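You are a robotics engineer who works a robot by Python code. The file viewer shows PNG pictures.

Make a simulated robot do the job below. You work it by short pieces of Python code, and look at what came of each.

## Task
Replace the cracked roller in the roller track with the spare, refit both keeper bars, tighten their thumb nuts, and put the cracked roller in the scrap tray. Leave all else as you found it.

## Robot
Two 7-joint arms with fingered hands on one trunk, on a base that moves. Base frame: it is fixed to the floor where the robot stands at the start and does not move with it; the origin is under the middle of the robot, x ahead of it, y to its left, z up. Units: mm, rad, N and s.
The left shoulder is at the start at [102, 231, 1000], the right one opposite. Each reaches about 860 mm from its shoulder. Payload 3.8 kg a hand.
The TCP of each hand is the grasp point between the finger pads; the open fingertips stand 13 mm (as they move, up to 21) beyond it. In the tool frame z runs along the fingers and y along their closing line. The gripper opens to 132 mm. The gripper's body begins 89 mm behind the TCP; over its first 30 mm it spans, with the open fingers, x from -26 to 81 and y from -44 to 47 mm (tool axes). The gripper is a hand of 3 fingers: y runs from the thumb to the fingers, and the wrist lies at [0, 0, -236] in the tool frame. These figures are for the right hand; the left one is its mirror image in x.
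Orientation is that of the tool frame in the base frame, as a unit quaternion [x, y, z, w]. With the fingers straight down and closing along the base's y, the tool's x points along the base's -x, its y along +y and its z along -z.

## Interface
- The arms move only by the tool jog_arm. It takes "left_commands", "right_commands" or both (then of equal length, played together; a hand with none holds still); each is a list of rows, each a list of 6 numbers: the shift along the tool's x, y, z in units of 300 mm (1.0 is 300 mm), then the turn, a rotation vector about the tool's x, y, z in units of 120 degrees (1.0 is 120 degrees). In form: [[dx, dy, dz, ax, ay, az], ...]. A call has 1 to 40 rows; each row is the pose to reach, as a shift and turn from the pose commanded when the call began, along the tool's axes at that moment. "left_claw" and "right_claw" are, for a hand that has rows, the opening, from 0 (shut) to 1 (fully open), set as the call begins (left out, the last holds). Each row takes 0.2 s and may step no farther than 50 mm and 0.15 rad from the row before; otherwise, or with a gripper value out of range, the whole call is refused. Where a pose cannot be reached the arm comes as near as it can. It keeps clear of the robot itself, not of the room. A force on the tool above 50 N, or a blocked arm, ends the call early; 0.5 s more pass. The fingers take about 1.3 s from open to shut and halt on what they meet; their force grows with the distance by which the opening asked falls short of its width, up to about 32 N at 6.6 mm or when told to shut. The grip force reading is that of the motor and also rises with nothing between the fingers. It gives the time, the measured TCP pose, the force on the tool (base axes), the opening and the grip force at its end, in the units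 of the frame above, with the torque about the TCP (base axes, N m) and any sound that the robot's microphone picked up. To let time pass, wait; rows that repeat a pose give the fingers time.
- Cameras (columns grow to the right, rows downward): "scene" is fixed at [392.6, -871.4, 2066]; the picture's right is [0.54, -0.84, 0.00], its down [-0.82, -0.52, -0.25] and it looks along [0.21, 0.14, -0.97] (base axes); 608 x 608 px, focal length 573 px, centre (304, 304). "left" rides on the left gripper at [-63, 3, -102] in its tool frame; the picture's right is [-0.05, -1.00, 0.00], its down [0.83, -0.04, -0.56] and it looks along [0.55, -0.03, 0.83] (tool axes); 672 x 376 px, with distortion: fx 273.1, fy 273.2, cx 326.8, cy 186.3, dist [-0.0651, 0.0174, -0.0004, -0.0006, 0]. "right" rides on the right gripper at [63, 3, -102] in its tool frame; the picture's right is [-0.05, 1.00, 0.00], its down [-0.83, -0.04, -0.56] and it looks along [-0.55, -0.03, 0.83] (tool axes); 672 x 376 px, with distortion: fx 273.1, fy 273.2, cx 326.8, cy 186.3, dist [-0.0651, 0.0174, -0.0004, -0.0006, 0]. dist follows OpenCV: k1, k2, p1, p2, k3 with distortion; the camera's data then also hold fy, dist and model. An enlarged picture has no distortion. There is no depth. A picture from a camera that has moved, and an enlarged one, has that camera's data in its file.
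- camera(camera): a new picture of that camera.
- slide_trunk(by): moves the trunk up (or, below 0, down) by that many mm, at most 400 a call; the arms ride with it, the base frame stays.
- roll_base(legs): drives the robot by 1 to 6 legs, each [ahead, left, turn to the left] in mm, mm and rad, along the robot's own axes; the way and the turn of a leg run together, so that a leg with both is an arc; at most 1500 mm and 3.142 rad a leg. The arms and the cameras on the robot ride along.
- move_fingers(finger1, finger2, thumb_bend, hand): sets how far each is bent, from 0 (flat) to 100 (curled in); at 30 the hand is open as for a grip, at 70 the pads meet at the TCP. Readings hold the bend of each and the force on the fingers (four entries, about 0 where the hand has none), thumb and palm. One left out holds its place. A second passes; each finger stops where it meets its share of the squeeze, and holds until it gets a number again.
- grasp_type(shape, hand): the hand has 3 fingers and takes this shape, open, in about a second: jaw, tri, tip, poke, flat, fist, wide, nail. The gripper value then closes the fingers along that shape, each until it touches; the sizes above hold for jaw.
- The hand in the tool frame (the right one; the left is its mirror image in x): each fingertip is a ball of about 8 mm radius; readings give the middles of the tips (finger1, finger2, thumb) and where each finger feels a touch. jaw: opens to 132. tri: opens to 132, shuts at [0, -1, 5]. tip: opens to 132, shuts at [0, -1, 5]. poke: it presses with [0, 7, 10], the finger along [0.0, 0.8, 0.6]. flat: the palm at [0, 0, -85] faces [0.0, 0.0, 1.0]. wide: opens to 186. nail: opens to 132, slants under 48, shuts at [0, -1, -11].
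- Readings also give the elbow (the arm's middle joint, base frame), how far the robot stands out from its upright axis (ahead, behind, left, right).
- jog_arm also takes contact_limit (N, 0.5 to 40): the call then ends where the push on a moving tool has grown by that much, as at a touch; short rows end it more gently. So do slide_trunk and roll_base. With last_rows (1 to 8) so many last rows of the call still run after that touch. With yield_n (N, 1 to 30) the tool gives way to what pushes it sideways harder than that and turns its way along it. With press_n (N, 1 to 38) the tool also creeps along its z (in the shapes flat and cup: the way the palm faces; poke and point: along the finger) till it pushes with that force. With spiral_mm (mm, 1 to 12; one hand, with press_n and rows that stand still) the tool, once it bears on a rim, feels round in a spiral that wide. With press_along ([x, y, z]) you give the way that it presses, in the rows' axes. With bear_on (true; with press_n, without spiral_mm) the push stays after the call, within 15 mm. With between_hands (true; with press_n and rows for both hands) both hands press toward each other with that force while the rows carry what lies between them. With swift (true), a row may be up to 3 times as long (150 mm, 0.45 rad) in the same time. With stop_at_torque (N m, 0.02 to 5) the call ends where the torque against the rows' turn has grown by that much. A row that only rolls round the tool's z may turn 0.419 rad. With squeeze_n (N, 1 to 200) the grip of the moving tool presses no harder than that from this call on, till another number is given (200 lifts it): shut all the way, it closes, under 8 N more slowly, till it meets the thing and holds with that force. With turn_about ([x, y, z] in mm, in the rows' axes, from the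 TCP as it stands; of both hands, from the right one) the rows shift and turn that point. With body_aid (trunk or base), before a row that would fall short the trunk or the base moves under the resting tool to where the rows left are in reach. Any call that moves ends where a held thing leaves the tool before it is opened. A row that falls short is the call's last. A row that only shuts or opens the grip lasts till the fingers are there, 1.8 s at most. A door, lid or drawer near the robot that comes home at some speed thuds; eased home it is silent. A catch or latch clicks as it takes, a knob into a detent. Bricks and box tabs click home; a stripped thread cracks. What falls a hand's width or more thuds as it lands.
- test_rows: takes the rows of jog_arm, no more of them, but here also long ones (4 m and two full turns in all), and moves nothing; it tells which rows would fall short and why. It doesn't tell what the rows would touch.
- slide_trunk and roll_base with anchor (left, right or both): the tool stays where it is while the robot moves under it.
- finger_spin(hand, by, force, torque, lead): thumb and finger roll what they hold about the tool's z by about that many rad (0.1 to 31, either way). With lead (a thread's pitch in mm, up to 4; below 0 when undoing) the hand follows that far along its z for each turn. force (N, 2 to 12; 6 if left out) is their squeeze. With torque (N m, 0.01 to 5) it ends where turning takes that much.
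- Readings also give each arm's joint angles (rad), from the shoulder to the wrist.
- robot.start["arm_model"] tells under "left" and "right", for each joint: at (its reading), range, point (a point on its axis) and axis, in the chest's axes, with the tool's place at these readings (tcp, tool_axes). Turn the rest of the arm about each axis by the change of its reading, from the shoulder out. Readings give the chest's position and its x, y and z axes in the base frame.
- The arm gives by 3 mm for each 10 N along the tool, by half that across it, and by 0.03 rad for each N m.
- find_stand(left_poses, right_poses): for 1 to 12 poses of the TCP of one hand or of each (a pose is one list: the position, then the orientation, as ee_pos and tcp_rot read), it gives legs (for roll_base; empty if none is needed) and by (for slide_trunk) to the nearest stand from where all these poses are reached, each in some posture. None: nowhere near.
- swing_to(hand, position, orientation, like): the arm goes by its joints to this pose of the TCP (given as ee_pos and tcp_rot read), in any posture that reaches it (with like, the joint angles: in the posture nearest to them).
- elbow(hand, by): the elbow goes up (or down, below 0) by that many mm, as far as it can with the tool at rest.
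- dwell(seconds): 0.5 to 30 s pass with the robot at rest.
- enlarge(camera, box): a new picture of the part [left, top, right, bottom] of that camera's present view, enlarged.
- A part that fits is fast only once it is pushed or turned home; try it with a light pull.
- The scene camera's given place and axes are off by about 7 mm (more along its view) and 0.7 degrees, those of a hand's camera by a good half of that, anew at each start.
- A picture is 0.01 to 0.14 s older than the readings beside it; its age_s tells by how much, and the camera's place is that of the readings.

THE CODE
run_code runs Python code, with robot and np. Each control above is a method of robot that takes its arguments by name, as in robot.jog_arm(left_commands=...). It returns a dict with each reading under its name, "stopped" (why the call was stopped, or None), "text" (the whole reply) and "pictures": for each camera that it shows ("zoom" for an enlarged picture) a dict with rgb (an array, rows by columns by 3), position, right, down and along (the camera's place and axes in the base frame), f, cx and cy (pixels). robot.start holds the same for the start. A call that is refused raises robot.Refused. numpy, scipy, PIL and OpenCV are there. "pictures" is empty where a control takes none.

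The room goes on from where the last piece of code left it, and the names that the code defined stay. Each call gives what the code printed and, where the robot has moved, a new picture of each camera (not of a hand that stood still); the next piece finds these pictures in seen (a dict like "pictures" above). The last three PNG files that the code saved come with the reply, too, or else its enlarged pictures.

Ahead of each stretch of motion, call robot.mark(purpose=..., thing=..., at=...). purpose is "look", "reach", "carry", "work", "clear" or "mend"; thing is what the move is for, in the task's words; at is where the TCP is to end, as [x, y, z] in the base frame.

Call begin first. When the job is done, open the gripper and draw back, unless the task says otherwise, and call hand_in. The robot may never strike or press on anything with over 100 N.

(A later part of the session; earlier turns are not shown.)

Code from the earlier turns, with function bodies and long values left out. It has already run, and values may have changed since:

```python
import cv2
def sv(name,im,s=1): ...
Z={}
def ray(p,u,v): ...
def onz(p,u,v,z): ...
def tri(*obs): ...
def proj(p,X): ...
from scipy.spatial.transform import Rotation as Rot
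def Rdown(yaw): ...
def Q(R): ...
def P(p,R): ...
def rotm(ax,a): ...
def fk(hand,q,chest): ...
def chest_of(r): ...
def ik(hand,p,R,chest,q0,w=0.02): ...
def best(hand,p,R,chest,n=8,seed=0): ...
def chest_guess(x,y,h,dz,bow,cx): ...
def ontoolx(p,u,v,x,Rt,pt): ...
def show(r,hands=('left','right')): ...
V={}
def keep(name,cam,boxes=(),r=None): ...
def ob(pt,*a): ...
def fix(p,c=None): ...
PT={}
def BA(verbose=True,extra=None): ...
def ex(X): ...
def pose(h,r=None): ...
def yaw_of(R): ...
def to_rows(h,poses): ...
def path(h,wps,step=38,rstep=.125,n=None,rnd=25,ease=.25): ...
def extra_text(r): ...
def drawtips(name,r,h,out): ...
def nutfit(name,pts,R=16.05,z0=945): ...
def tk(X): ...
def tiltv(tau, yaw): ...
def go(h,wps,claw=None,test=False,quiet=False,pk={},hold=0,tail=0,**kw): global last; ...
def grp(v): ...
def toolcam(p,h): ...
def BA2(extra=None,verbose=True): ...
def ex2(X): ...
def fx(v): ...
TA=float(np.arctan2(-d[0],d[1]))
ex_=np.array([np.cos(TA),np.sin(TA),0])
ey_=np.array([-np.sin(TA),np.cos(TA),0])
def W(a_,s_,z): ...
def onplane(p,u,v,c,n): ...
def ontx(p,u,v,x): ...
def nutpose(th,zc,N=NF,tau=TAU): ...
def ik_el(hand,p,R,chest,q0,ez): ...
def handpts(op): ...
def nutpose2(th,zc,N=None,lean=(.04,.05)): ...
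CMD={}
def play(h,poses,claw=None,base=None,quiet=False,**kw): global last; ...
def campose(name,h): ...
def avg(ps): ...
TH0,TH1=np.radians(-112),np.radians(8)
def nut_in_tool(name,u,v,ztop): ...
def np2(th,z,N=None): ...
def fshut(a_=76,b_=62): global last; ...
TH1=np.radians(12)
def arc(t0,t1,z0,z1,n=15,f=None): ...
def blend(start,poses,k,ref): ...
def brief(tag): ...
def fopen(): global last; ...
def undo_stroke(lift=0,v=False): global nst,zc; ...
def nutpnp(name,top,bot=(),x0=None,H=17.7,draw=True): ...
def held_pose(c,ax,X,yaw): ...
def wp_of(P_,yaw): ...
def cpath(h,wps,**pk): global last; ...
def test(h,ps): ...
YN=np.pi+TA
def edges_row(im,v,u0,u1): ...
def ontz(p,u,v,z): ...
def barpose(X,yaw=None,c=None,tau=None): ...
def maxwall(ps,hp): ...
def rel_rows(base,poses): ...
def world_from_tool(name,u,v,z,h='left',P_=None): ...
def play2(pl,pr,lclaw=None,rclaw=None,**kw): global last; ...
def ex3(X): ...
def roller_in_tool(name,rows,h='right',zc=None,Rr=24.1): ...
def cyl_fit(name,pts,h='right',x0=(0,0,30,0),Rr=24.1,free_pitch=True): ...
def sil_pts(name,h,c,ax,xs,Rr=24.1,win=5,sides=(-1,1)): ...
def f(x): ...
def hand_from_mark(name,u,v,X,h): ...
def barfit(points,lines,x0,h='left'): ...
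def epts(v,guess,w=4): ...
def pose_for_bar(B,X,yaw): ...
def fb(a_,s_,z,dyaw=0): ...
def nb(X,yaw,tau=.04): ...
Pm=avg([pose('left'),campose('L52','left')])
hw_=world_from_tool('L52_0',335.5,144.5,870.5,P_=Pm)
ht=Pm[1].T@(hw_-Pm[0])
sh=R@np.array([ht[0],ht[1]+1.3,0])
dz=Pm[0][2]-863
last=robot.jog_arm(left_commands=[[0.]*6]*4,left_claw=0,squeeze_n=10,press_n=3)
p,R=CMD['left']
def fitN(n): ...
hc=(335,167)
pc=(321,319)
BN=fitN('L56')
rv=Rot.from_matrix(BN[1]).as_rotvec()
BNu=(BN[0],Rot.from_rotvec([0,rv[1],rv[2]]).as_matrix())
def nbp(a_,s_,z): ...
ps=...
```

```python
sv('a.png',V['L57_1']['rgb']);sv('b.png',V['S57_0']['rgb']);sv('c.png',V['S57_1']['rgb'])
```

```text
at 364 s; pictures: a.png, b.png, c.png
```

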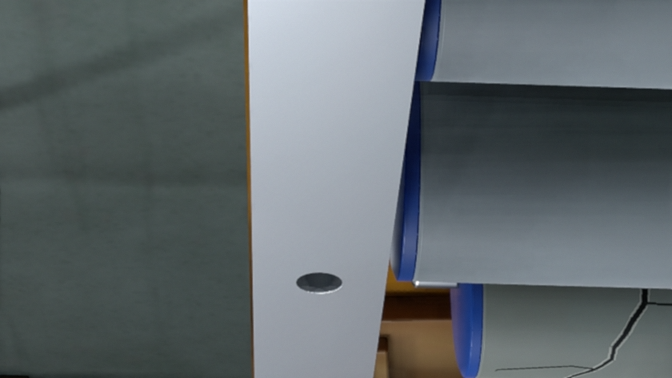

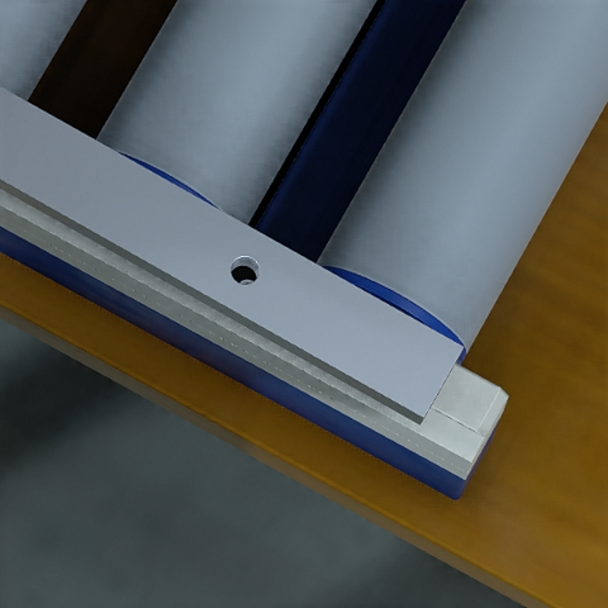

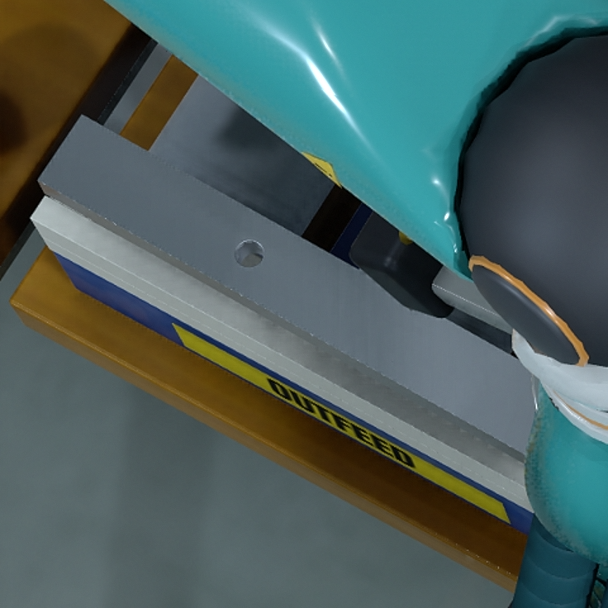

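```python
def fitN(n,hc,pc,e2,e1):
    return barfit([(n+'_0',hc,(0,0,0)),(n+'_1',pc,(140,0,0))],
     [(n+'_2',epts(n+'_2',e2[0],7),(11,0)),(n+'_2',epts(n+'_2',e2[1],7),(-11,0)),(n+'_1',epts(n+'_1',e1[0],3),(11,0)),(n+'_1',epts(n+'_1',e1[1],3),(-11,0))],[0,-1,-13,0,0,0])
BN=fitN('L57',(337,168),(319.5,283),([(183,20),(188,190),(193,360)],[(532,20),(510,190),(487,360)]),([(248,20),(251,190),(254,340)],[(423,20),(405,150),(383,310)]))
Pm=avg([pose('left'),campose('L57','left')])
Hs=[Pm[0]+Pm[1]@(BN[0]+BN[1]@np.array([s_,0,0])) for s_ in(-140,0,140)]
print([tk(x) for x in Hs]);print('scene',tk(onz(fx('S57_1'),249,253,Hs[0][2])),tk(onz(fx('S57_0'),245,270,Hs[2][2])))
print('cmd',tk(CMD['left'][0]+CMD['left'][1]@BN[0]),tk(Pm[0]),tk(CMD['left'][0]))
sv('t.png',V['L57_2']['rgb'])
```

```text
bar in tool [ -2.65  -1.82 -14.76] [-0.092 -0.036  0.003] res [-0.2, 0.0, 0.8, -0.1, -9.2, 0.8, 1.4, -0.3, 0.2, 0.1, -1.9, -0.7, 0.3, 0.0, -0.0, 0.0] sd [0.551 0.094 0.677 0.069 0.003 0.002]
[array([ -0.7, 141.3, 963.1]), array([ -1.6,   1.5, 956.1]), array([  -2.6, -138.3,  949.1])]
scene [ -0.5 139.  963.1] [  -1.9 -139.7  949.1]
cmd [  0.3   1.1 957.3] [ -3.6  -0.9 941.3] [ -1.6  -1.3 942.5]
at 364 s; pictures: t.png
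```

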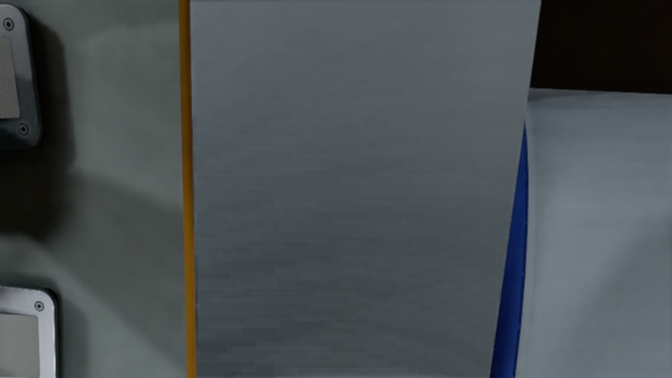

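```python
def fitN(n,hc,pc,e2,e1):
    return barfit([(n+'_0',hc,(0,0,0)),(n+'_1',pc,(140,0,0))],
     [(n+'_2',epts(n+'_2',e2[0],3),(11,0)),(n+'_2',epts(n+'_2',e2[1],4),(-11,0)),(n+'_1',epts(n+'_1',e1[0],2),(11,0)),(n+'_1',epts(n+'_1',e1[1],3),(-11,0))],[0,-1,-13,0,0,0])
BN=fitN('L57',(337,168),(319.5,283),([(191,20),(194,190),(197,360)],[(538,20),(514,190),(492,360)]),([(248,20),(251,190),(254,340)],[(423,20),(405,150),(383,310)]))
Hs=[Pm[0]+Pm[1]@(BN[0]+BN[1]@np.array([s_,0,0])) for s_ in(-140,0,140)]
print([tk(x) for x in Hs]);print('scene',tk(onz(fx('S57_1'),249,253,Hs[0][2])),tk(onz(fx('S57_0'),245,270,Hs[2][2])))
# check hand pose against fixed far pin / rollers
p=fix(toolcam(V['L57'],'left'))
print('cap of roller 4',tk(world_from_tool('L57_2',527,200,929.5,P_=Pm)))
```

```text
bar in tool [ -0.94  -1.93 -12.39] [ 0.018 -0.025  0.007] res [0.2, -0.0, -0.2, 0.1, 0.1, -0.2, 0.1, 0.0, 0.0, -0.1, -0.0, 0.0, 0.5, -0.1, -0.1, -0.0] sd [0.268 0.122 0.21  0.089 0.001 0.001]
[array([ -0.4, 139.7, 959.1]), array([ -1.6,  -0.2, 953.7]), array([  -2.7, -140.1,  948.3])]
scene [  0.4 140.4 959.1] [  -1.8 -139.6  948.3]
cap of roller 4 [ 15.1  50.1 929.5]
at 364 s; pictures: none, as the robot has not moved
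```

```python
rv=Rot.from_matrix(BN[1]).as_rotvec();BNu=(BN[0],Rot.from_rotvec([0,rv[1],rv[2]]).as_matrix())
CMD['left']=Pm
ps=[nbp(-.3,-.5,z) for z in(954,953,951.5,950,948,946,943,940,937,934,931,929,927,925,923)]
play('left',ps,contact_limit=3.5);extra_text(last);print(last.get('left_touch'))
keep('L58','left',[[230,125,420,285]]);Pm=avg([pose('left'),campose('L58','left')]);print(tk(Pm[0]+Pm[1]@BN[0]))
keep('S58','scene',[[280,270,360,350],[160,205,240,285]]);
```

```text
stopped: stopped in row 15 (left hand): the force on the tool changed by as much as was asked; the commanded pose now lies on the row's line, as far along as the tool got clock 368.0
left pos [632.3, -602.7, 913.5] yaw -176.35 z [ 0.006 -0.025 -1.   ] F [-0.4, 0.2, -1.7] M [0.01, 0.02, -0.02] w 16.4 gf 9.5
   q [1.758, 0.913, -1.148, 2.267, -1.529, 1.606, 1.751] tips [[-12.7, 14.8, -11.4], [11.8, 14.4, -10.9], [0.6, -19.2, -11.8]] ff [4.7, 4.0, 0.0, 0.1, 8.7, 0.0] elbow [635.4, -297.6, 1130.9]
clock: 368.0
left joints allow a turn about the tool's z of: [4.712, -1.222]
stopped in row 15 (left hand): the force on the tool changed by as much as was asked; the commanded pose now lies on the row's line, as far along as the tool got
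[[-10.9, 8.9, -11.7], [12.5, 8.7, -11.3], [0.3, -12.9, -12.2]]
[  0.3  -0.  925.4]
at 368 s; pictures: scene, left, 388_zoom.png, 390_zoom.png, 391_zoom.png
```

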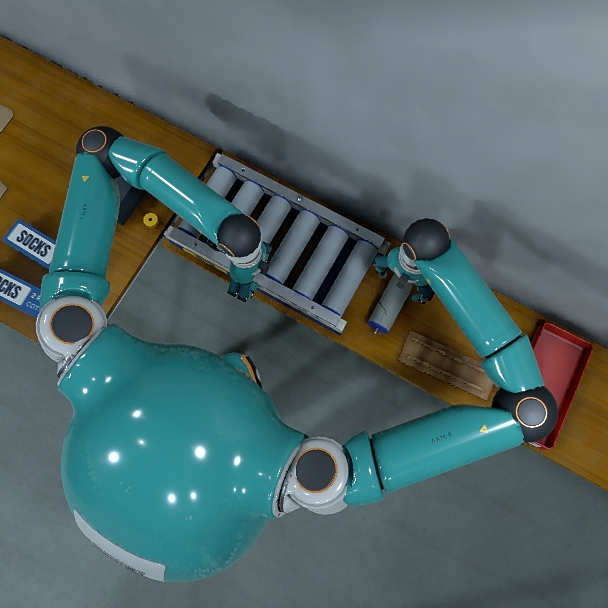

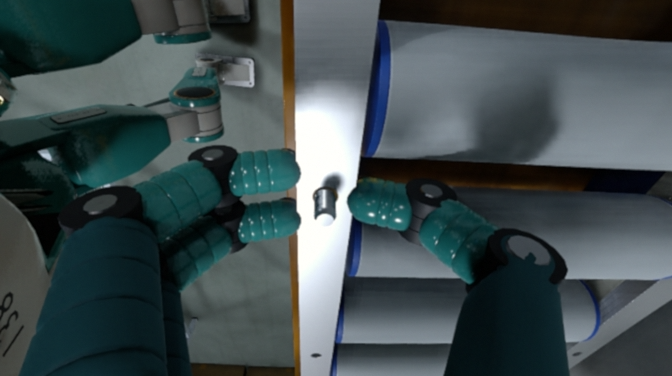

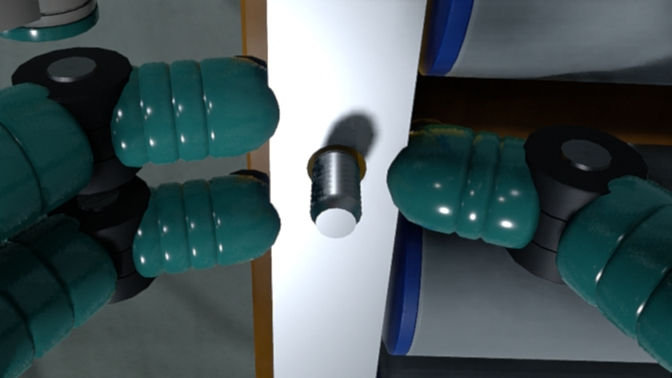

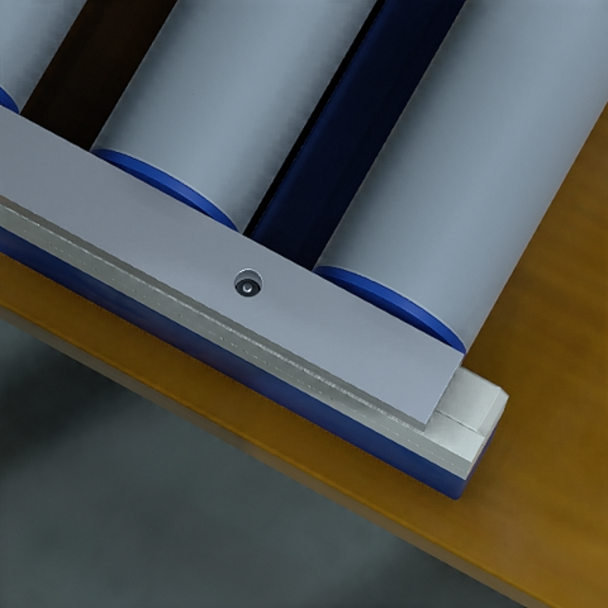

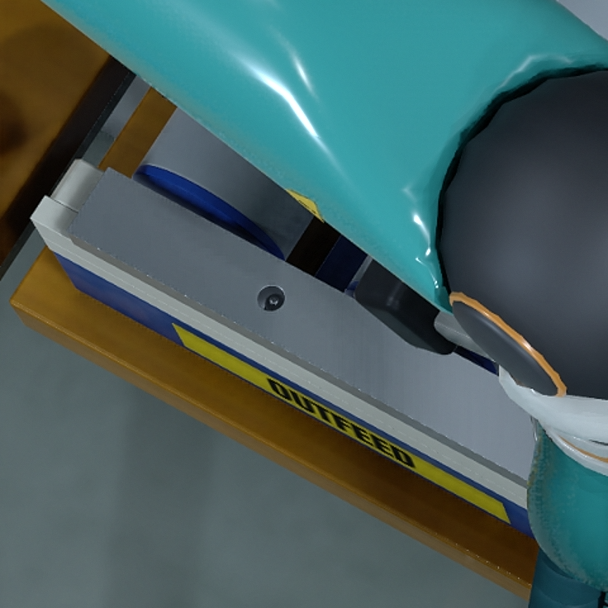

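```python
p=fx('L3_1')
for t,b in(((373,218),(318,190)),((424,163),(366,137))):
    T=onz(p,*t,943.6);o,d=ray(p,*b);k=((T-o)[:2]@d[:2])/(d[:2]@d[:2]);print('nut side',T.round(1),(o+d*k).round(1))
V['L43f']=V['L43']
print('far nut on bench',tri((fx('L43_0'),616,196),(fx('L51_1'),116,358),(fx('L21_0'),347.5,182)))
print('far nut',tri((fx('L43'),413.5,187),(fx('L51'),278,276),(fx('L26'),240,336),(fx('S57'),171.5,188.5)))
print('near nut',tri((fx('L43'),517.5,199),(fx('L8_0'),319,189),(fx('S57'),150.5,219.5)))
for z in(874,876,878): print(z,world_from_tool('L21_0',347.5,182,z),world_from_tool('L43_0',616,196,z),world_from_tool('L51_1',116,358,z),'|',world_from_tool('L8_0',319,189,z),world_from_tool('L43',517.5,199,z))
```

```text
nut side [ 813.5 -593.4  943.6] [ 813.5 -593.4  931.9]
nut side [ 815.1 -583.1  943.6] [ 815.1 -583.   932.2]
far nut on bench (array([ 714.5, -322. ,  878.4]), [0.3, 1.4, 1.4])
far nut (array([ 714.8, -322.5,  877.5]), [0.5, 1.0, 0.2, 0.5])
near nut (array([ 629.2, -327.5,  878.8]), [0.4, 0.6, 0.3])
874 [ 717.549 -324.546  874.   ] [ 713.47  -319.146  874.   ] [ 712.82  -327.662  874.   ] | [ 628.741 -329.734  874.   ] [ 626.703 -324.139  874.   ]
876 [ 716.805 -323.193  876.   ] [ 714.102 -320.379  876.   ] [ 713.152 -325.027  876.   ] | [ 628.691 -328.376  876.   ] [ 628.211 -325.321  876.   ]
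878 [ 716.062 -321.84   878.   ] [ 714.734 -321.612  878.   ] [ 713.485 -322.392  878.   ] | [ 628.641 -327.017  878.   ] [ 629.719 -326.503  878.   ]
at 368 s; pictures: none, as the robot has not moved
```

```python
CMD['left']=Pm
robot.mark(purpose='clear',thing='near keeper bar',at=list(W(30,70,985)))
p,R=CMD['left']
ps=[(p,R),(p+[0,0,1],R),(p+[0,0,6],R),(p+[0,0,20],R),(p+[0,0,40],R),(W(10,18,975),R),(W(25,55,985),R),(W(38,92,988),R),(W(45,115,988),R)]
play('left',ps,claw=36/132,quiet=True);brief('up')
robot.mark(purpose='reach',thing='far thumb nut',at=[716,-322,877])
last=robot.grasp_type(shape='tip',hand='left')
keep('S59','scene',[[150,130,410,350]])
AX2=np.array([-.06,0,1.]);C2=np.array([0,1.5,4.5])
N2=np.array([714.7,-322.0,872.5])
print(held_pose(C2,AX2,N2,YN)[1][:,2])
ps=cpath('left',[wp_of(held_pose(C2,AX2,N2+[0,-15,105],YN),YN),wp_of(held_pose(C2,AX2,N2+[0,0,60],YN),YN),wp_of(held_pose(C2,AX2,N2,YN),YN)],rnd=16,step=30)
test('left',ps)
play('left',ps,claw=44/132)
keep('L60','left',[[230,105,420,265]]);
```

```text
up None t 371.3 [672.1, -482.1, 989.2] F [0.3, 0.1, 0.3] M [0.02, 0.03, 0.03] ff [0.1, 0.0, 0.0, 0.0, 0.0, 0.1] w 33.9 [[25.9, -11.4], [25.5, -11.0], [-26.6, -11.9]]
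[ 0.003 -0.06  -0.998]
11 every row is in reach
left fingertips at the last pose, as now bent (base frame): [[643.0, -314.0, 871.0], [644.0, -338.0, 872.0], [791.0, -317.0, 872.0]]
stopped: None clock 374.9
left pos [715.9, -321.3, 876.0] yaw -176.76 z [ 0.002 -0.065 -0.998] F [-0.3, -0.5, -0.1] M [0.04, 0.02, -0.02] w 44.5 gf 0.0
   q [1.339, 1.599, -1.012, 1.96, -1.452, 1.388, 0.707] tips [[-11.7, 30.1, 4.8], [11.9, 30.1, 5.0], [0.4, -30.3, 4.0]] ff [0.0, 0.0, 0.1, 0.0, 0.1, 0.1] elbow [467.5, -149.2, 1151.5]
at 375 s; pictures: scene, left, 396_zoom.png, 400_zoom.png
```

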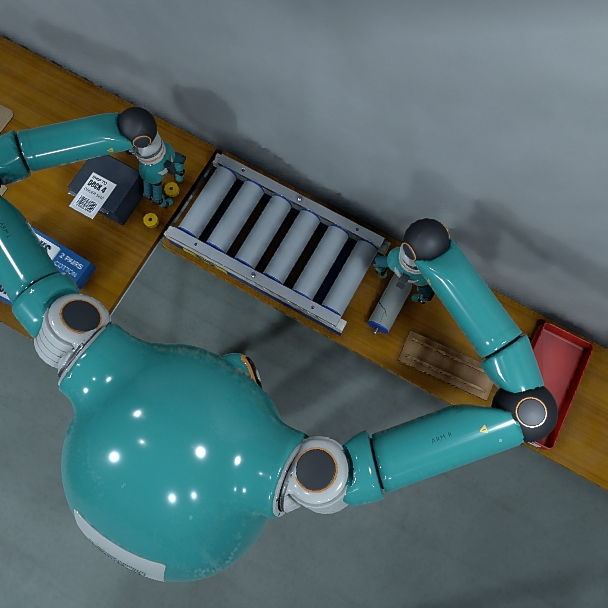

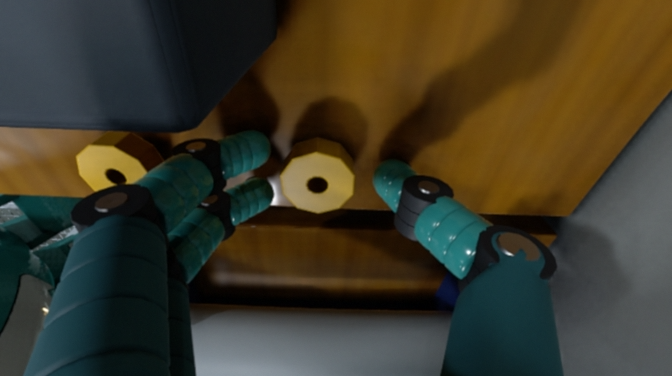

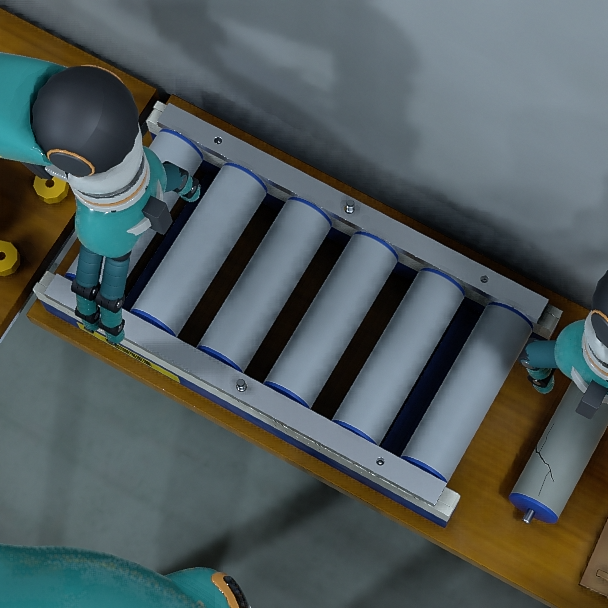

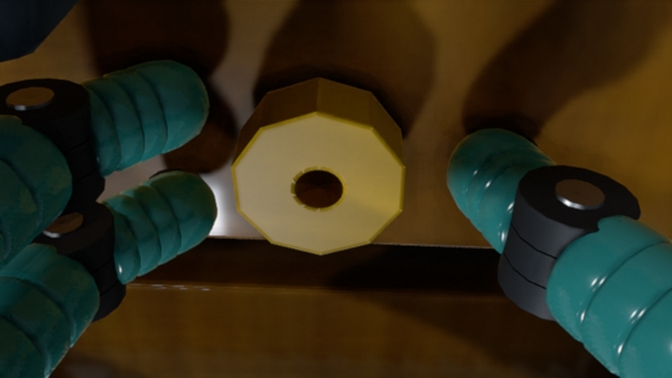

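```python
play('left',[CMD['left']]*4,claw=0,squeeze_n=12,quiet=True);brief('shut');print(last.get('left_touch'))
robot.mark(purpose='carry',thing='far thumb nut',at=[829,-591,947])
NF=np.r_[((PT['studF']+PT['nutF'])/2)[:2],943.8];YF=1.5*np.pi+TA;YP=YF+np.radians(8)
p,R=CMD['left']
ps=cpath('left',[wp_of((p+[0,-3,100],R),YN),wp_of(held_pose(C2,AX2,[770,-480,990],YN+1.0),YN+1.0),wp_of(held_pose(C2,AX2,[822,-586,980],YP),YP),wp_of(held_pose(C2,AX2,np.r_[NF[:2],957],YP),YP)],rnd=14,step=36,rstep=.14)
hpS=np.array([[sx*23,55,-44] for sx in(-1,1)]+[[sx*13,-56,-46] for sx in(-1,1)]+[[sx*26,y,-89] for sx in(-1,1) for y in(-44,47)]+[[-85,y,-95] for y in(-20,24)])
print(maxwall(ps,hpS));test('left',ps)
play('left',ps);print(last.get('left_touch'))
keep('L61','left',[[230,105,420,265],[60,80,200,170],[480,110,660,215]]);
```

```text
shut None t 376.5 [715.9, -321.3, 876.3] F [0.5, -1.0, -0.2] M [0.0, -0.01, 0.02] ff [5.2, 5.6, 0.1, 0.0, 10.2, 0.0] w 25.2 [[21.4, 5.4], [20.4, 4.8], [-20.8, 3.8]]
[[-9.2, 15.7, 4.8], [8.8, 15.2, 4.1], [-0.8, -13.4, 3.6]]
222.82471902182573
19 every row is in reach
left fingertips at the last pose, as now bent (base frame): [[821.0, -612.0, 956.0], [845.0, -606.0, 957.0], [825.0, -569.0, 958.0]]
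stopped: None clock 380.8
left pos [828.7, -588.8, 962.1] yaw -79.21 z [ 0.054  0.007 -0.999] F [0.3, 0.2, -0.6] M [0.01, -0.02, 0.01] w 25.1 gf 12.2
   q [1.873, 0.787, -1.161, 1.515, -1.567, 1.682, 2.847] tips [[-11.8, 21.4, 5.4], [12.2, 20.4, 4.8], [-0.1, -20.8, 3.8]] ff [5.4, 5.9, 0.0, 0.0, 10.4, 0.0] elbow [652.3, -344.4, 1156.3]
[[-8.6, 16.4, 6.0], [8.9, 14.3, 4.8], [-0.5, -14.1, 3.9]]
at 381 s; pictures: scene, left, 406_zoom.png, 407_zoom.png, 408_zoom.png
```

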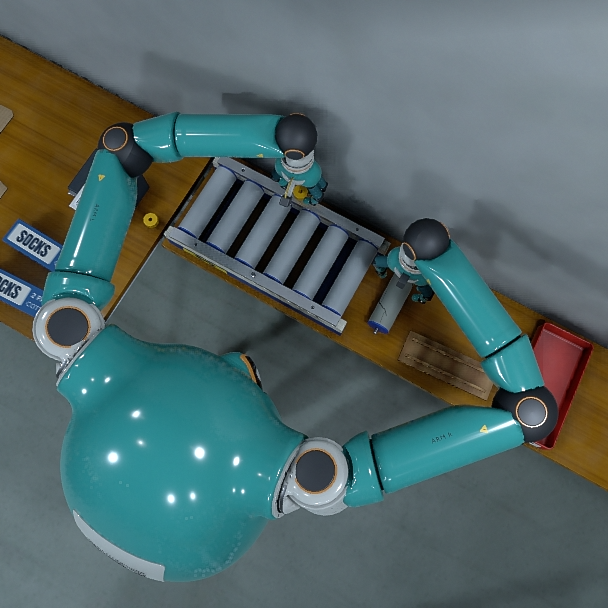

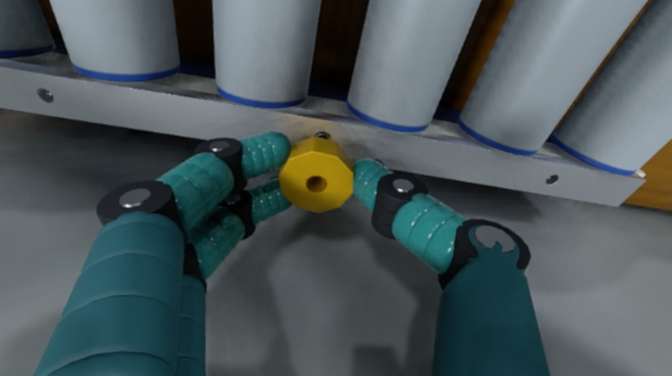

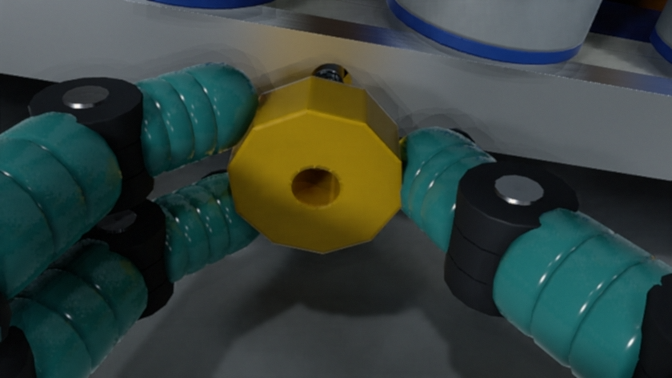

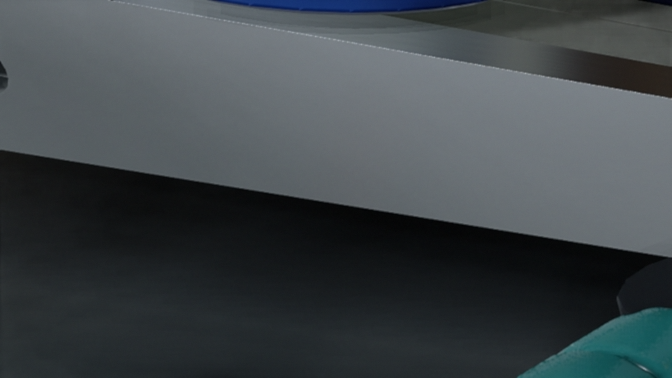

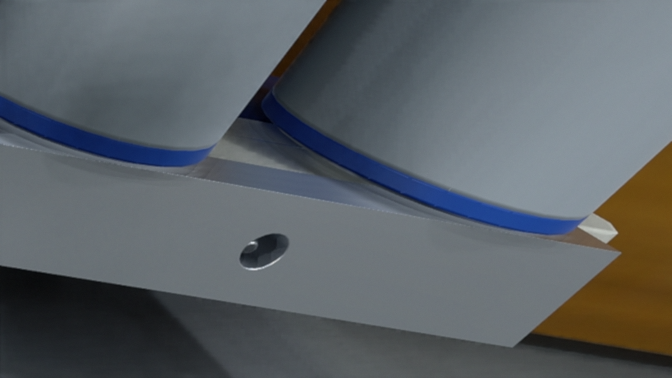

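```python
c,ax=nutpnp('L61_0',[(230,169),(252,127),(309,108),(367,123),(400,160),(401,205),(371,240),(322,254),(271,242),(237,212)],[(311,77),(366,90),(259,96)],H=12,draw=False)
Pm=avg([pose('left'),campose('L61','left')])
top=Pm[0]+Pm[1]@c;axw=Pm[1]@ax;print('nut top',tk(top),'axis',axw@ex_,axw@ey_,'hub',tk(top+axw*17.7))
print('hole centre at nut top',tk(world_from_tool('L61_0',315.5,187.5,top[2],P_=Pm)))
print('rim near pt',tk(world_from_tool('L61_0',333,63,926.1,P_=Pm)),'stud sides',tk(world_from_tool('L61_0',313.5,75,927,P_=Pm)),tk(world_from_tool('L61_0',345,77,927,P_=Pm)))
keep('L61b','left',[[15,78,75,112],[295,122,355,156]])
print('pin L tip',tk(world_from_tool('L61_2',250,245,923.9,P_=Pm)),'hole L',tk(world_from_tool('L61_2',264,251.5,926.1,P_=Pm)))
```

```text
top centre [ 0.55  1.88 -2.37] axis [-0.051  0.004  0.999] bottom [-0.06  1.93  9.62] rms 1.06
nut top [195.6  -1.2 964.3] axis 0.004120136010556174 -0.006876924965378385 hub [195.7  -1.4 946.6]
hole centre at nut top [195.4  -1.4 964.3]
rim near pt [189.3   0.  926.1] stud sides [192.5  -3.8 927. ] [191.7   3.2 927. ]
pin L tip [195.  139.3 923.9] hole L [194.7 140.1 926.1]
at 381 s; pictures: 411_zoom.png, 412_zoom.png
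```

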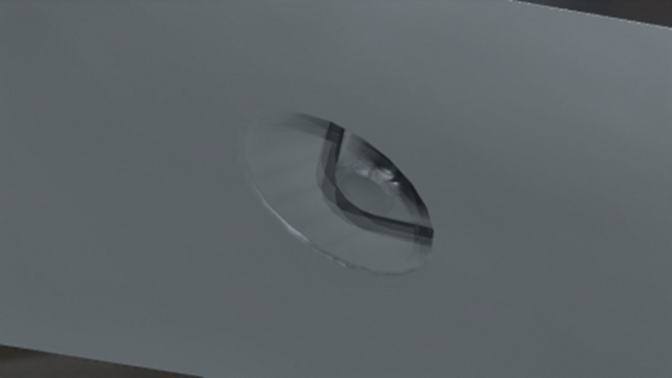

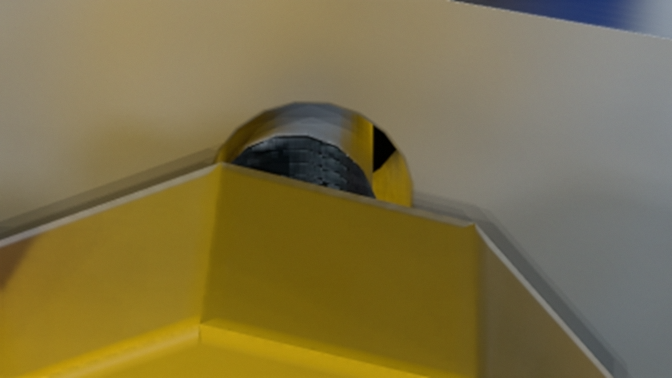

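```python
print('stud right',tk(world_from_tool('L61b_1',373,185,926.5,P_=Pm)),'near',[tk(world_from_tool('L61b_1',298,135,z,P_=Pm)) for z in(926,928)],'rim',tk(world_from_tool('L61b_1',314,101,926.1,P_=Pm)),tk(world_from_tool('L61b_1',411,195,926.1,P_=Pm)))
print('pin R tip',tk(world_from_tool('L61b_0',385,178,923.9,P_=Pm)),'hole R',tk(world_from_tool('L61b_0',338,193,926.1,P_=Pm)))
```

```text
stud right [192.9   3.1 926.5] near [array([191.2,  -0.8, 926. ]), array([190.2,  -0.9, 928. ])] rim [189.3  -0.3 926.1] [193.3   5.  926.1]
pin R tip [ 193.7 -140.1  923.9] hole R [ 193.8 -140.4  926.1]
at 381 s; pictures: none, as the robot has not moved
```

```python
p,R=CMD['left'];dcor=-1.1*ex_+.8*ey_
play('left',[(p+dcor-[0,0,z],R) for z in(1.5,3.5,5.5,7,8.5,10,12,14,16,18,20)],contact_limit=3);extra_text(last)
keep('L62','left',[[230,105,420,265]]);Pm=avg([pose('left'),campose('L62','left')]);print('nut top',tk(Pm[0]+Pm[1]@c))
```

```text
stopped: stopped in row 11 (left hand): the force on the tool changed by as much as was asked; the commanded pose now lies on the row's line, as far along as the tool got clock 383.4
left pos [828.8, -589.8, 946.8] yaw -79.21 z [ 0.056  0.005 -0.998] F [2.3, 1.4, 1.0] M [-0.02, -0.03, 0.03] w 25.0 gf 11.8
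   q [1.847, 0.787, -1.169, 1.531, -1.587, 1.658, 2.852] tips [[-12.1, 20.3, 4.9], [12.2, 20.4, 4.8], [-0.1, -20.8, 3.8]] ff [5.2, 6.8, 0.0, 0.1, 11.0, 0.1] elbow [654.0, -342.1, 1150.4]
clock: 383.4
left joints allow a turn about the tool's z of: [5.76, 0.0]
stopped in row 11 (left hand): the force on the tool changed by as much as was asked; the commanded pose now lies on the row's line, as far along as the tool got
nut top [195.6  -1.2 949.3]
at 383 s; pictures: scene, left, 415_zoom.png
```

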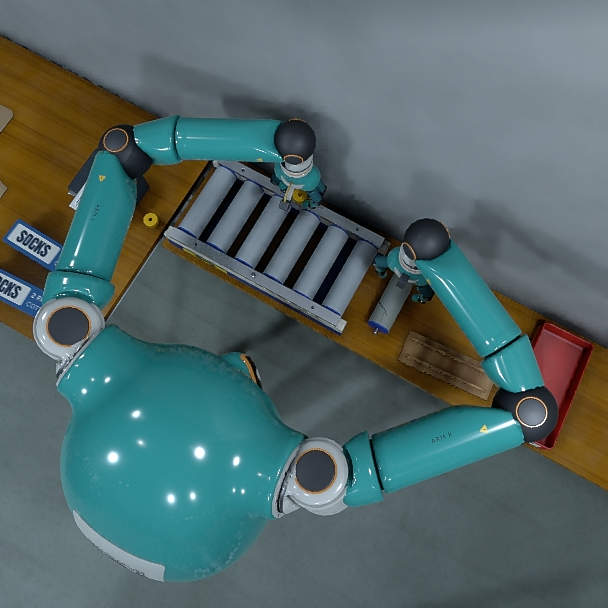

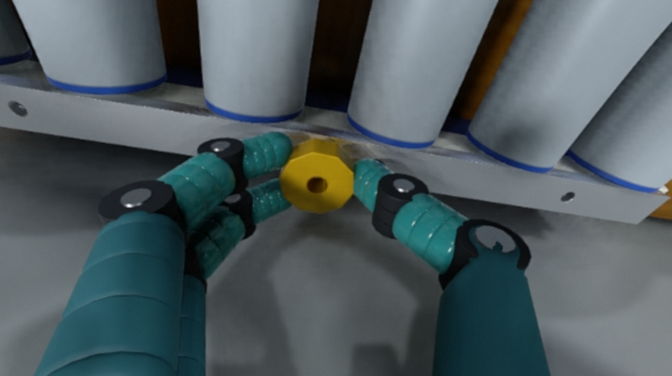

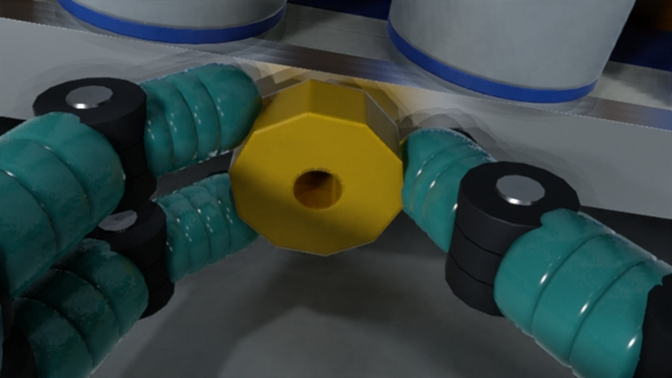

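```python
robot.mark(purpose='work',thing='far thumb nut',at=[829,-591,943])
CMD['left']=(Pm[0]-.3*ex_,Pm[1])
NC=Pm[0]+Pm[1]@c;NC=NC+.2*ex_+.5*ey_;print(NC,NF)
def spin_about(P_,C,dth,dz):
    Rz=rotm([0,0,1],dth);return C+Rz@(P_[0]-C)+[0,0,dz],Rz@P_[1]
P0=(CMD['left'][0]+.5*ex_+.4*ey_,CMD['left'][1])
ps=[spin_about(P0,NC,0,-1.5)]+[spin_about(P0,NC,-np.radians(42)*i/5,-1.5-.1*i) for i in range(1,6)]
play('left',ps+[ps[-1]]*2,quiet=True);brief('turn');print([l for l in last['text'].split('\n') if 'left_mean' in l])
p,R=CMD['left']
play('left',[(p+[0,0,2.5],R)]+[(p+[0,0,4.5],R)]*3,quiet=True);brief('pull');print([l for l in last['text'].split('\n') if 'left_mean' in l])
keep('L63','left',[[230,105,420,265]]);Pm=avg([pose('left'),campose('L63','left')]);print('nut top',tk(Pm[0]+Pm[1]@c))
```

```text
[ 829.251 -590.937  949.342] [ 828.926 -590.966  943.8  ]
turn None t 385.2 [830.3, -589.0, 945.9] F [1.7, -0.1, 4.5] M [-0.06, 0.02, 0.01] ff [5.0, 6.9, 0.0, 0.0, 11.0, 0.0] w 24.7 [[20.3, 4.9], [18.1, 5.5], [-20.8, 3.8]]
['left_mean force: [2.66, -1.12, 2.8]']
pull None t 386.1 [829.9, -588.5, 948.0] F [2.1, -2.5, -3.5] M [-0.03, -0.01, 0.07] ff [4.7, 7.2, 0.0, 0.0, 9.7, 0.1] w 24.6 [[20.3, 4.9], [18.1, 5.5], [-20.8, 3.8]]
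['left_mean force: [2.21, -2.57, -3.33]']
nut top [194.9  -0.2 949.7]
at 386 s; pictures: scene, left, 420_zoom.png
```

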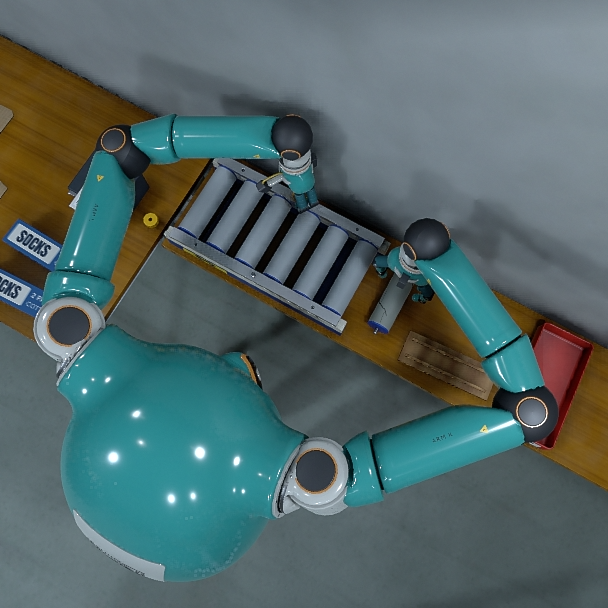

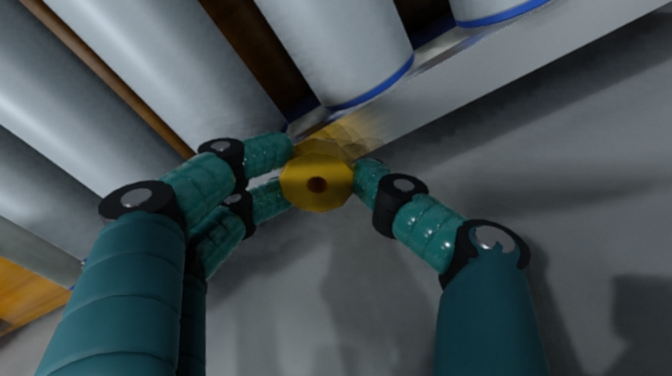

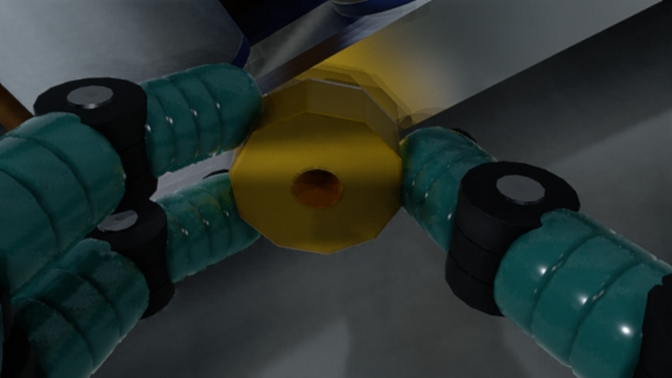

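```python
CN=np.array([0,-15,4.4]);LEAN=(.03,.10);NF=np.array([829.2,-590.7,943.8])
squeeze=200
zc=944.6;th=np.radians(-34)
p0=CMD['left']
ps=[p0,p0]+blend(p0,arc(th,TH1,zc,zc,7),6,np2(th,zc))
hpO=np.array([[sx*23,63,-46] for sx in(-1,1)]+[[sx*13,-63,-46] for sx in(-1,1)]+[[sx*26,y,-89] for sx in(-1,1) for y in(-44,47)])
print(maxwall(ps,hpO))
play('left',ps,claw=69/132,squeeze_n=200,quiet=True);brief('back')
keep('L64','left',[[260,105,450,265]]);Pm=avg([pose('left'),campose('L64','left')]);print(Pm[0]-CMD['left'][0])
```

```text
240.7897407627335
back None t 389.8 [834.3, -605.5, 947.1] F [0.0, -0.1, 0.3] M [-0.01, -0.02, 0.03] ff [0.0, 0.0, 0.0, 0.1, 0.1, 0.1] w 68.5 [[41.8, 4.9], [41.6, 5.6], [-43.8, 4.0]]
[ 0.232  0.164 -0.316]
at 390 s; pictures: scene, left, 424_zoom.png
```

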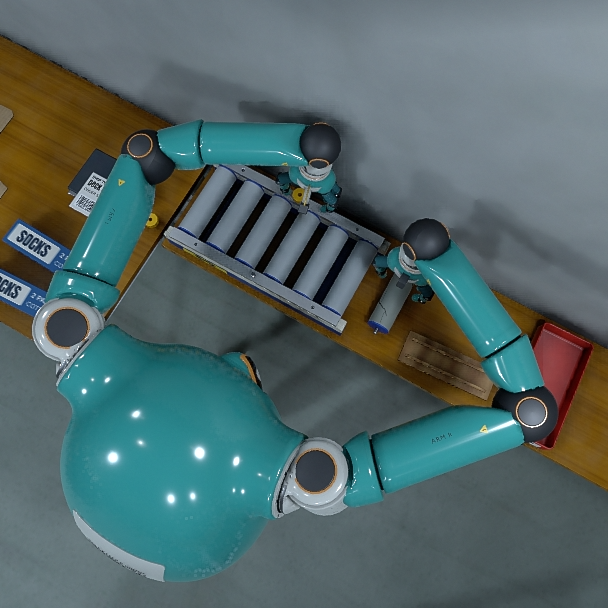

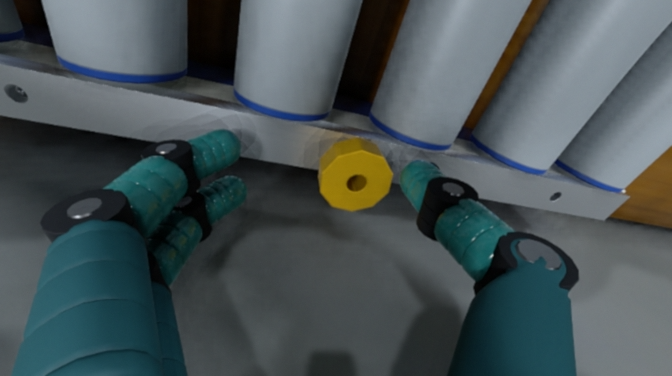

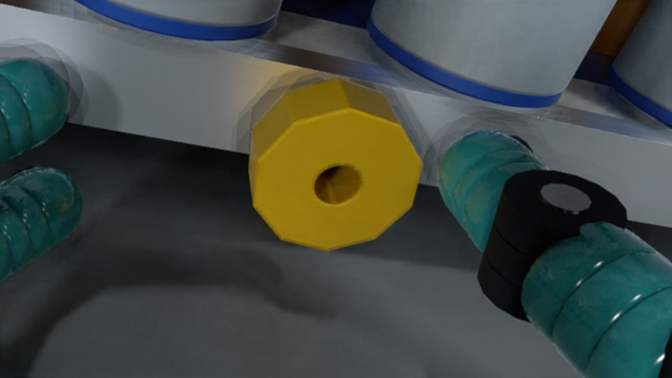

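```python
def mz():
    p,R=pose('left');C=p+R@CN;M=np.array(last['left_moment']);F=np.array(last['left_ft_force'])
    return round(float((M+np.cross((p-C)/1000,F))[2]),3)
nt=0;TOT=42.
def tight_stroke(first=False,n=15,lim=.15):
    global zc,nt,TOT
    if not first:
        fopen()
        if max(last['left_finger forces'])>1: brief('open')
        th=yaw_of(CMD['left'][1])-yaw_of(np2(0,zc)[1]);th=(th+np.pi)%(2*np.pi)-np.pi
        k=max(2,int(np.ceil((TH1-th)/.146)))
        play('left',blend(CMD['left'],arc(th,TH1,zc,zc,k),k,np2(th,zc)),quiet=True,contact_limit=8)
        if last['stopped'] or max(last['left_finger forces'])>1: brief('back');return False
    fshut(75,61)
    play('left',arc(TH1,TH0,zc,zc-.4,n),quiet=True,stop_at_torque=lim);nt+=1
    if not last['stopped']: zc-=.4;TOT+=124
    brief('turn %d Mz %s'%(nt,mz()));return not last['stopped']
def nut_height(name):
    keep(name,'left',[[260,105,450,265]]);im=V[name+'_0']['rgb']
    return im
ok=tight_stroke(first=True);keep('L65','left',[[260,105,450,265]])
if ok: ok=tight_stroke()
if ok: ok=tight_stroke()
keep('L66','left',[[260,105,450,265]]);
```

```text
turn 1 Mz 0.042 None t 394.5 [821.5, -587.7, 947.7] F [15.0, -6.6, -0.5] M [-0.01, 0.04, 0.02] ff [8.6, 8.0, 0.0, 0.0, 31.0, 0.0] w 25.0 [[8.5, 3.1], [8.6, 3.1], [-29.8, 6.5]]
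turn 2 Mz 0.043 None t 403.5 [815.4, -585.9, 945.4] F [4.2, 0.4, 0.1] M [-0.06, -0.2, 0.07] ff [12.7, 11.0, 0.0, 0.0, 21.1, 0.0] w 25.1 [[2.8, 1.1], [3.3, 1.6], [-35.6, 5.7]]
turn 3 Mz 0.037 None t 412.6 [815.5, -585.0, 946.9] F [4.6, 1.4, 0.5] M [-0.04, -0.18, 0.08] ff [9.4, 9.8, 0.0, 0.0, 21.0, 0.0] w 25.1 [[2.2, 1.6], [3.6, 1.0], [-34.3, 7.2]]
at 413 s; pictures: scene, left, 429_zoom.png, 439_zoom.png
```

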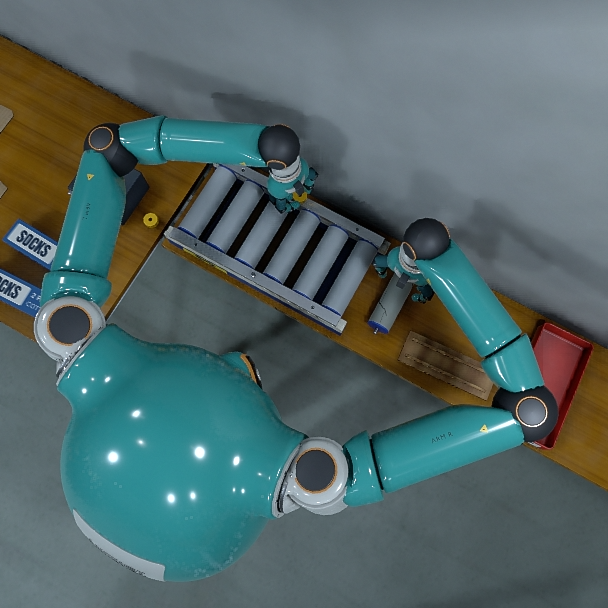

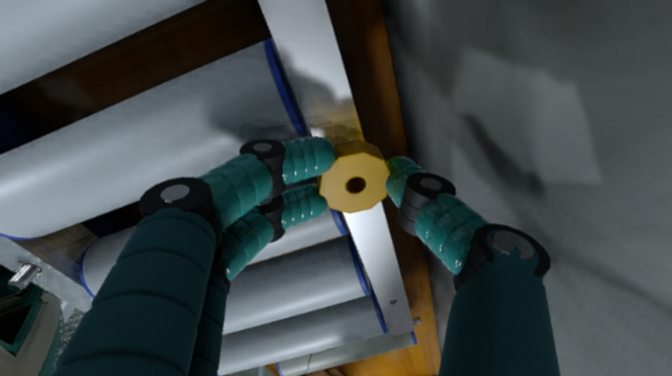

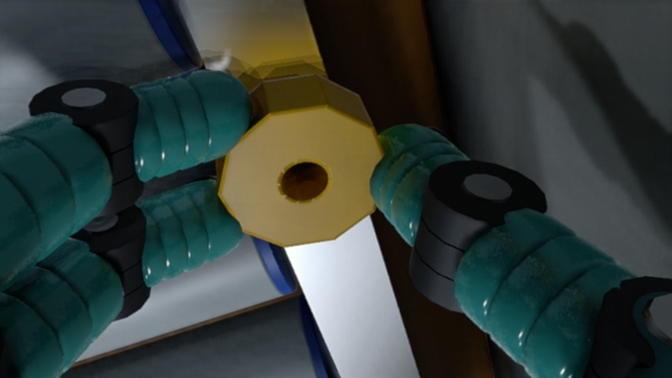

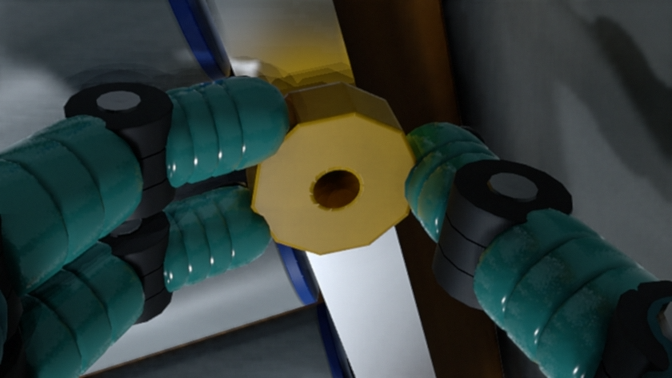

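```python
def hole_centre(im,u,v,r=22):
    a_=im[v-r:v+r,u-r:u+r].astype(float);ring=np.median(np.r_[a_[0],a_[-1],a_[:,0],a_[:,-1]],axis=0)
    m=(a_[...,0]<ring[0]*.72).astype(np.uint8);n,lab=cv2.connectedComponents(m);k=lab[r,r] or np.bincount(lab[lab>0]).argmax()
    cs,_=cv2.findContours((lab==k).astype(np.uint8),cv2.RETR_EXTERNAL,cv2.CHAIN_APPROX_NONE);(x,y),(a1,a2),_=cv2.fitEllipse(cv2.convexHull(cs[0]))
    return np.array([u-r+x,v-r+y]),(round(a1,1),round(a2,1))
refF=hole_centre(Z['s2']['rgb'],242,216);print(refF)
pS=fx('Zs2');dv=proj(pS,PT['nutF']+[0,0,1])-proj(pS,PT['nutF']);print(dv)
def far_height(name):
    keep(name,'scene',[[260,160,360,260]]);c_=hole_centre(V[name+'_0']['rgb'],243,211);d=c_[0]-refF[0];print(c_,'above tight',round(d@dv/(dv@dv),2),'side px',round(np.cross(np.r_[dv/np.linalg.norm(dv),0],np.r_[d,0])[2],2))
far_height('S66')
```

```text
(array([241.806, 216.631]), (23.2, 24.9))
[-0.    -1.238]
(array([242.473, 193.184]), (43.6, 60.0)) above tight 18.94 side px 0.67
at 413 s; pictures: 442_zoom.png
```

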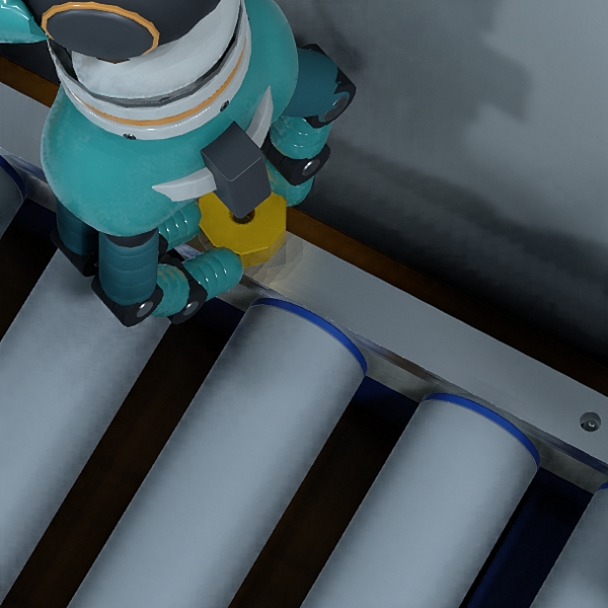

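```python
def low_edge(im,u,v0,v1):
    g=im[v0:v1,u-2:u+3,0].astype(float).mean(1);d=np.gradient(g);i=int(np.argmax(d[1:-1]))+1
    return v0+i+(d[i-1]-d[i+1])/(2*(d[i-1]-2*d[i]+d[i+1]))
e0=low_edge(Z['s2']['rgb'],242,218,236)
def far_height(name,new=True):
    if new: keep(name,'scene',[[260,160,360,260]])
    e=low_edge(V[name+'_0']['rgb'],242,218,236);print(name,'above tight',round((e0-e)/1.238,2))
far_height('S66',False)
for i in range(4):
    if not tight_stroke(): break
far_height('S67');keep('L67','left',[[260,105,450,265]]);
```

```text
S66 above tight 3.43
open None t 413.7 [815.6, -584.7, 945.8] F [2.7, -1.1, 0.2] M [-0.01, 0.04, 0.01] ff [0.0, 0.0, 0.0, 0.1, 2.0, 0.0] w 30.5 [[5.7, 4.0], [10.2, 5.1], [-38.2, 5.1]]
back None t 417.1 [832.5, -604.1, 946.4] F [-0.8, 1.6, -0.3] M [0.01, 0.0, -0.04] ff [1.2, 0.1, 0.0, 0.0, 2.0, 0.1] w 29.6 [[5.7, 4.0], [10.2, 5.1], [-36.5, 4.6]]
S67 above tight 3.57
at 417 s; pictures: scene, left, 446_zoom.png, 448_zoom.png
```

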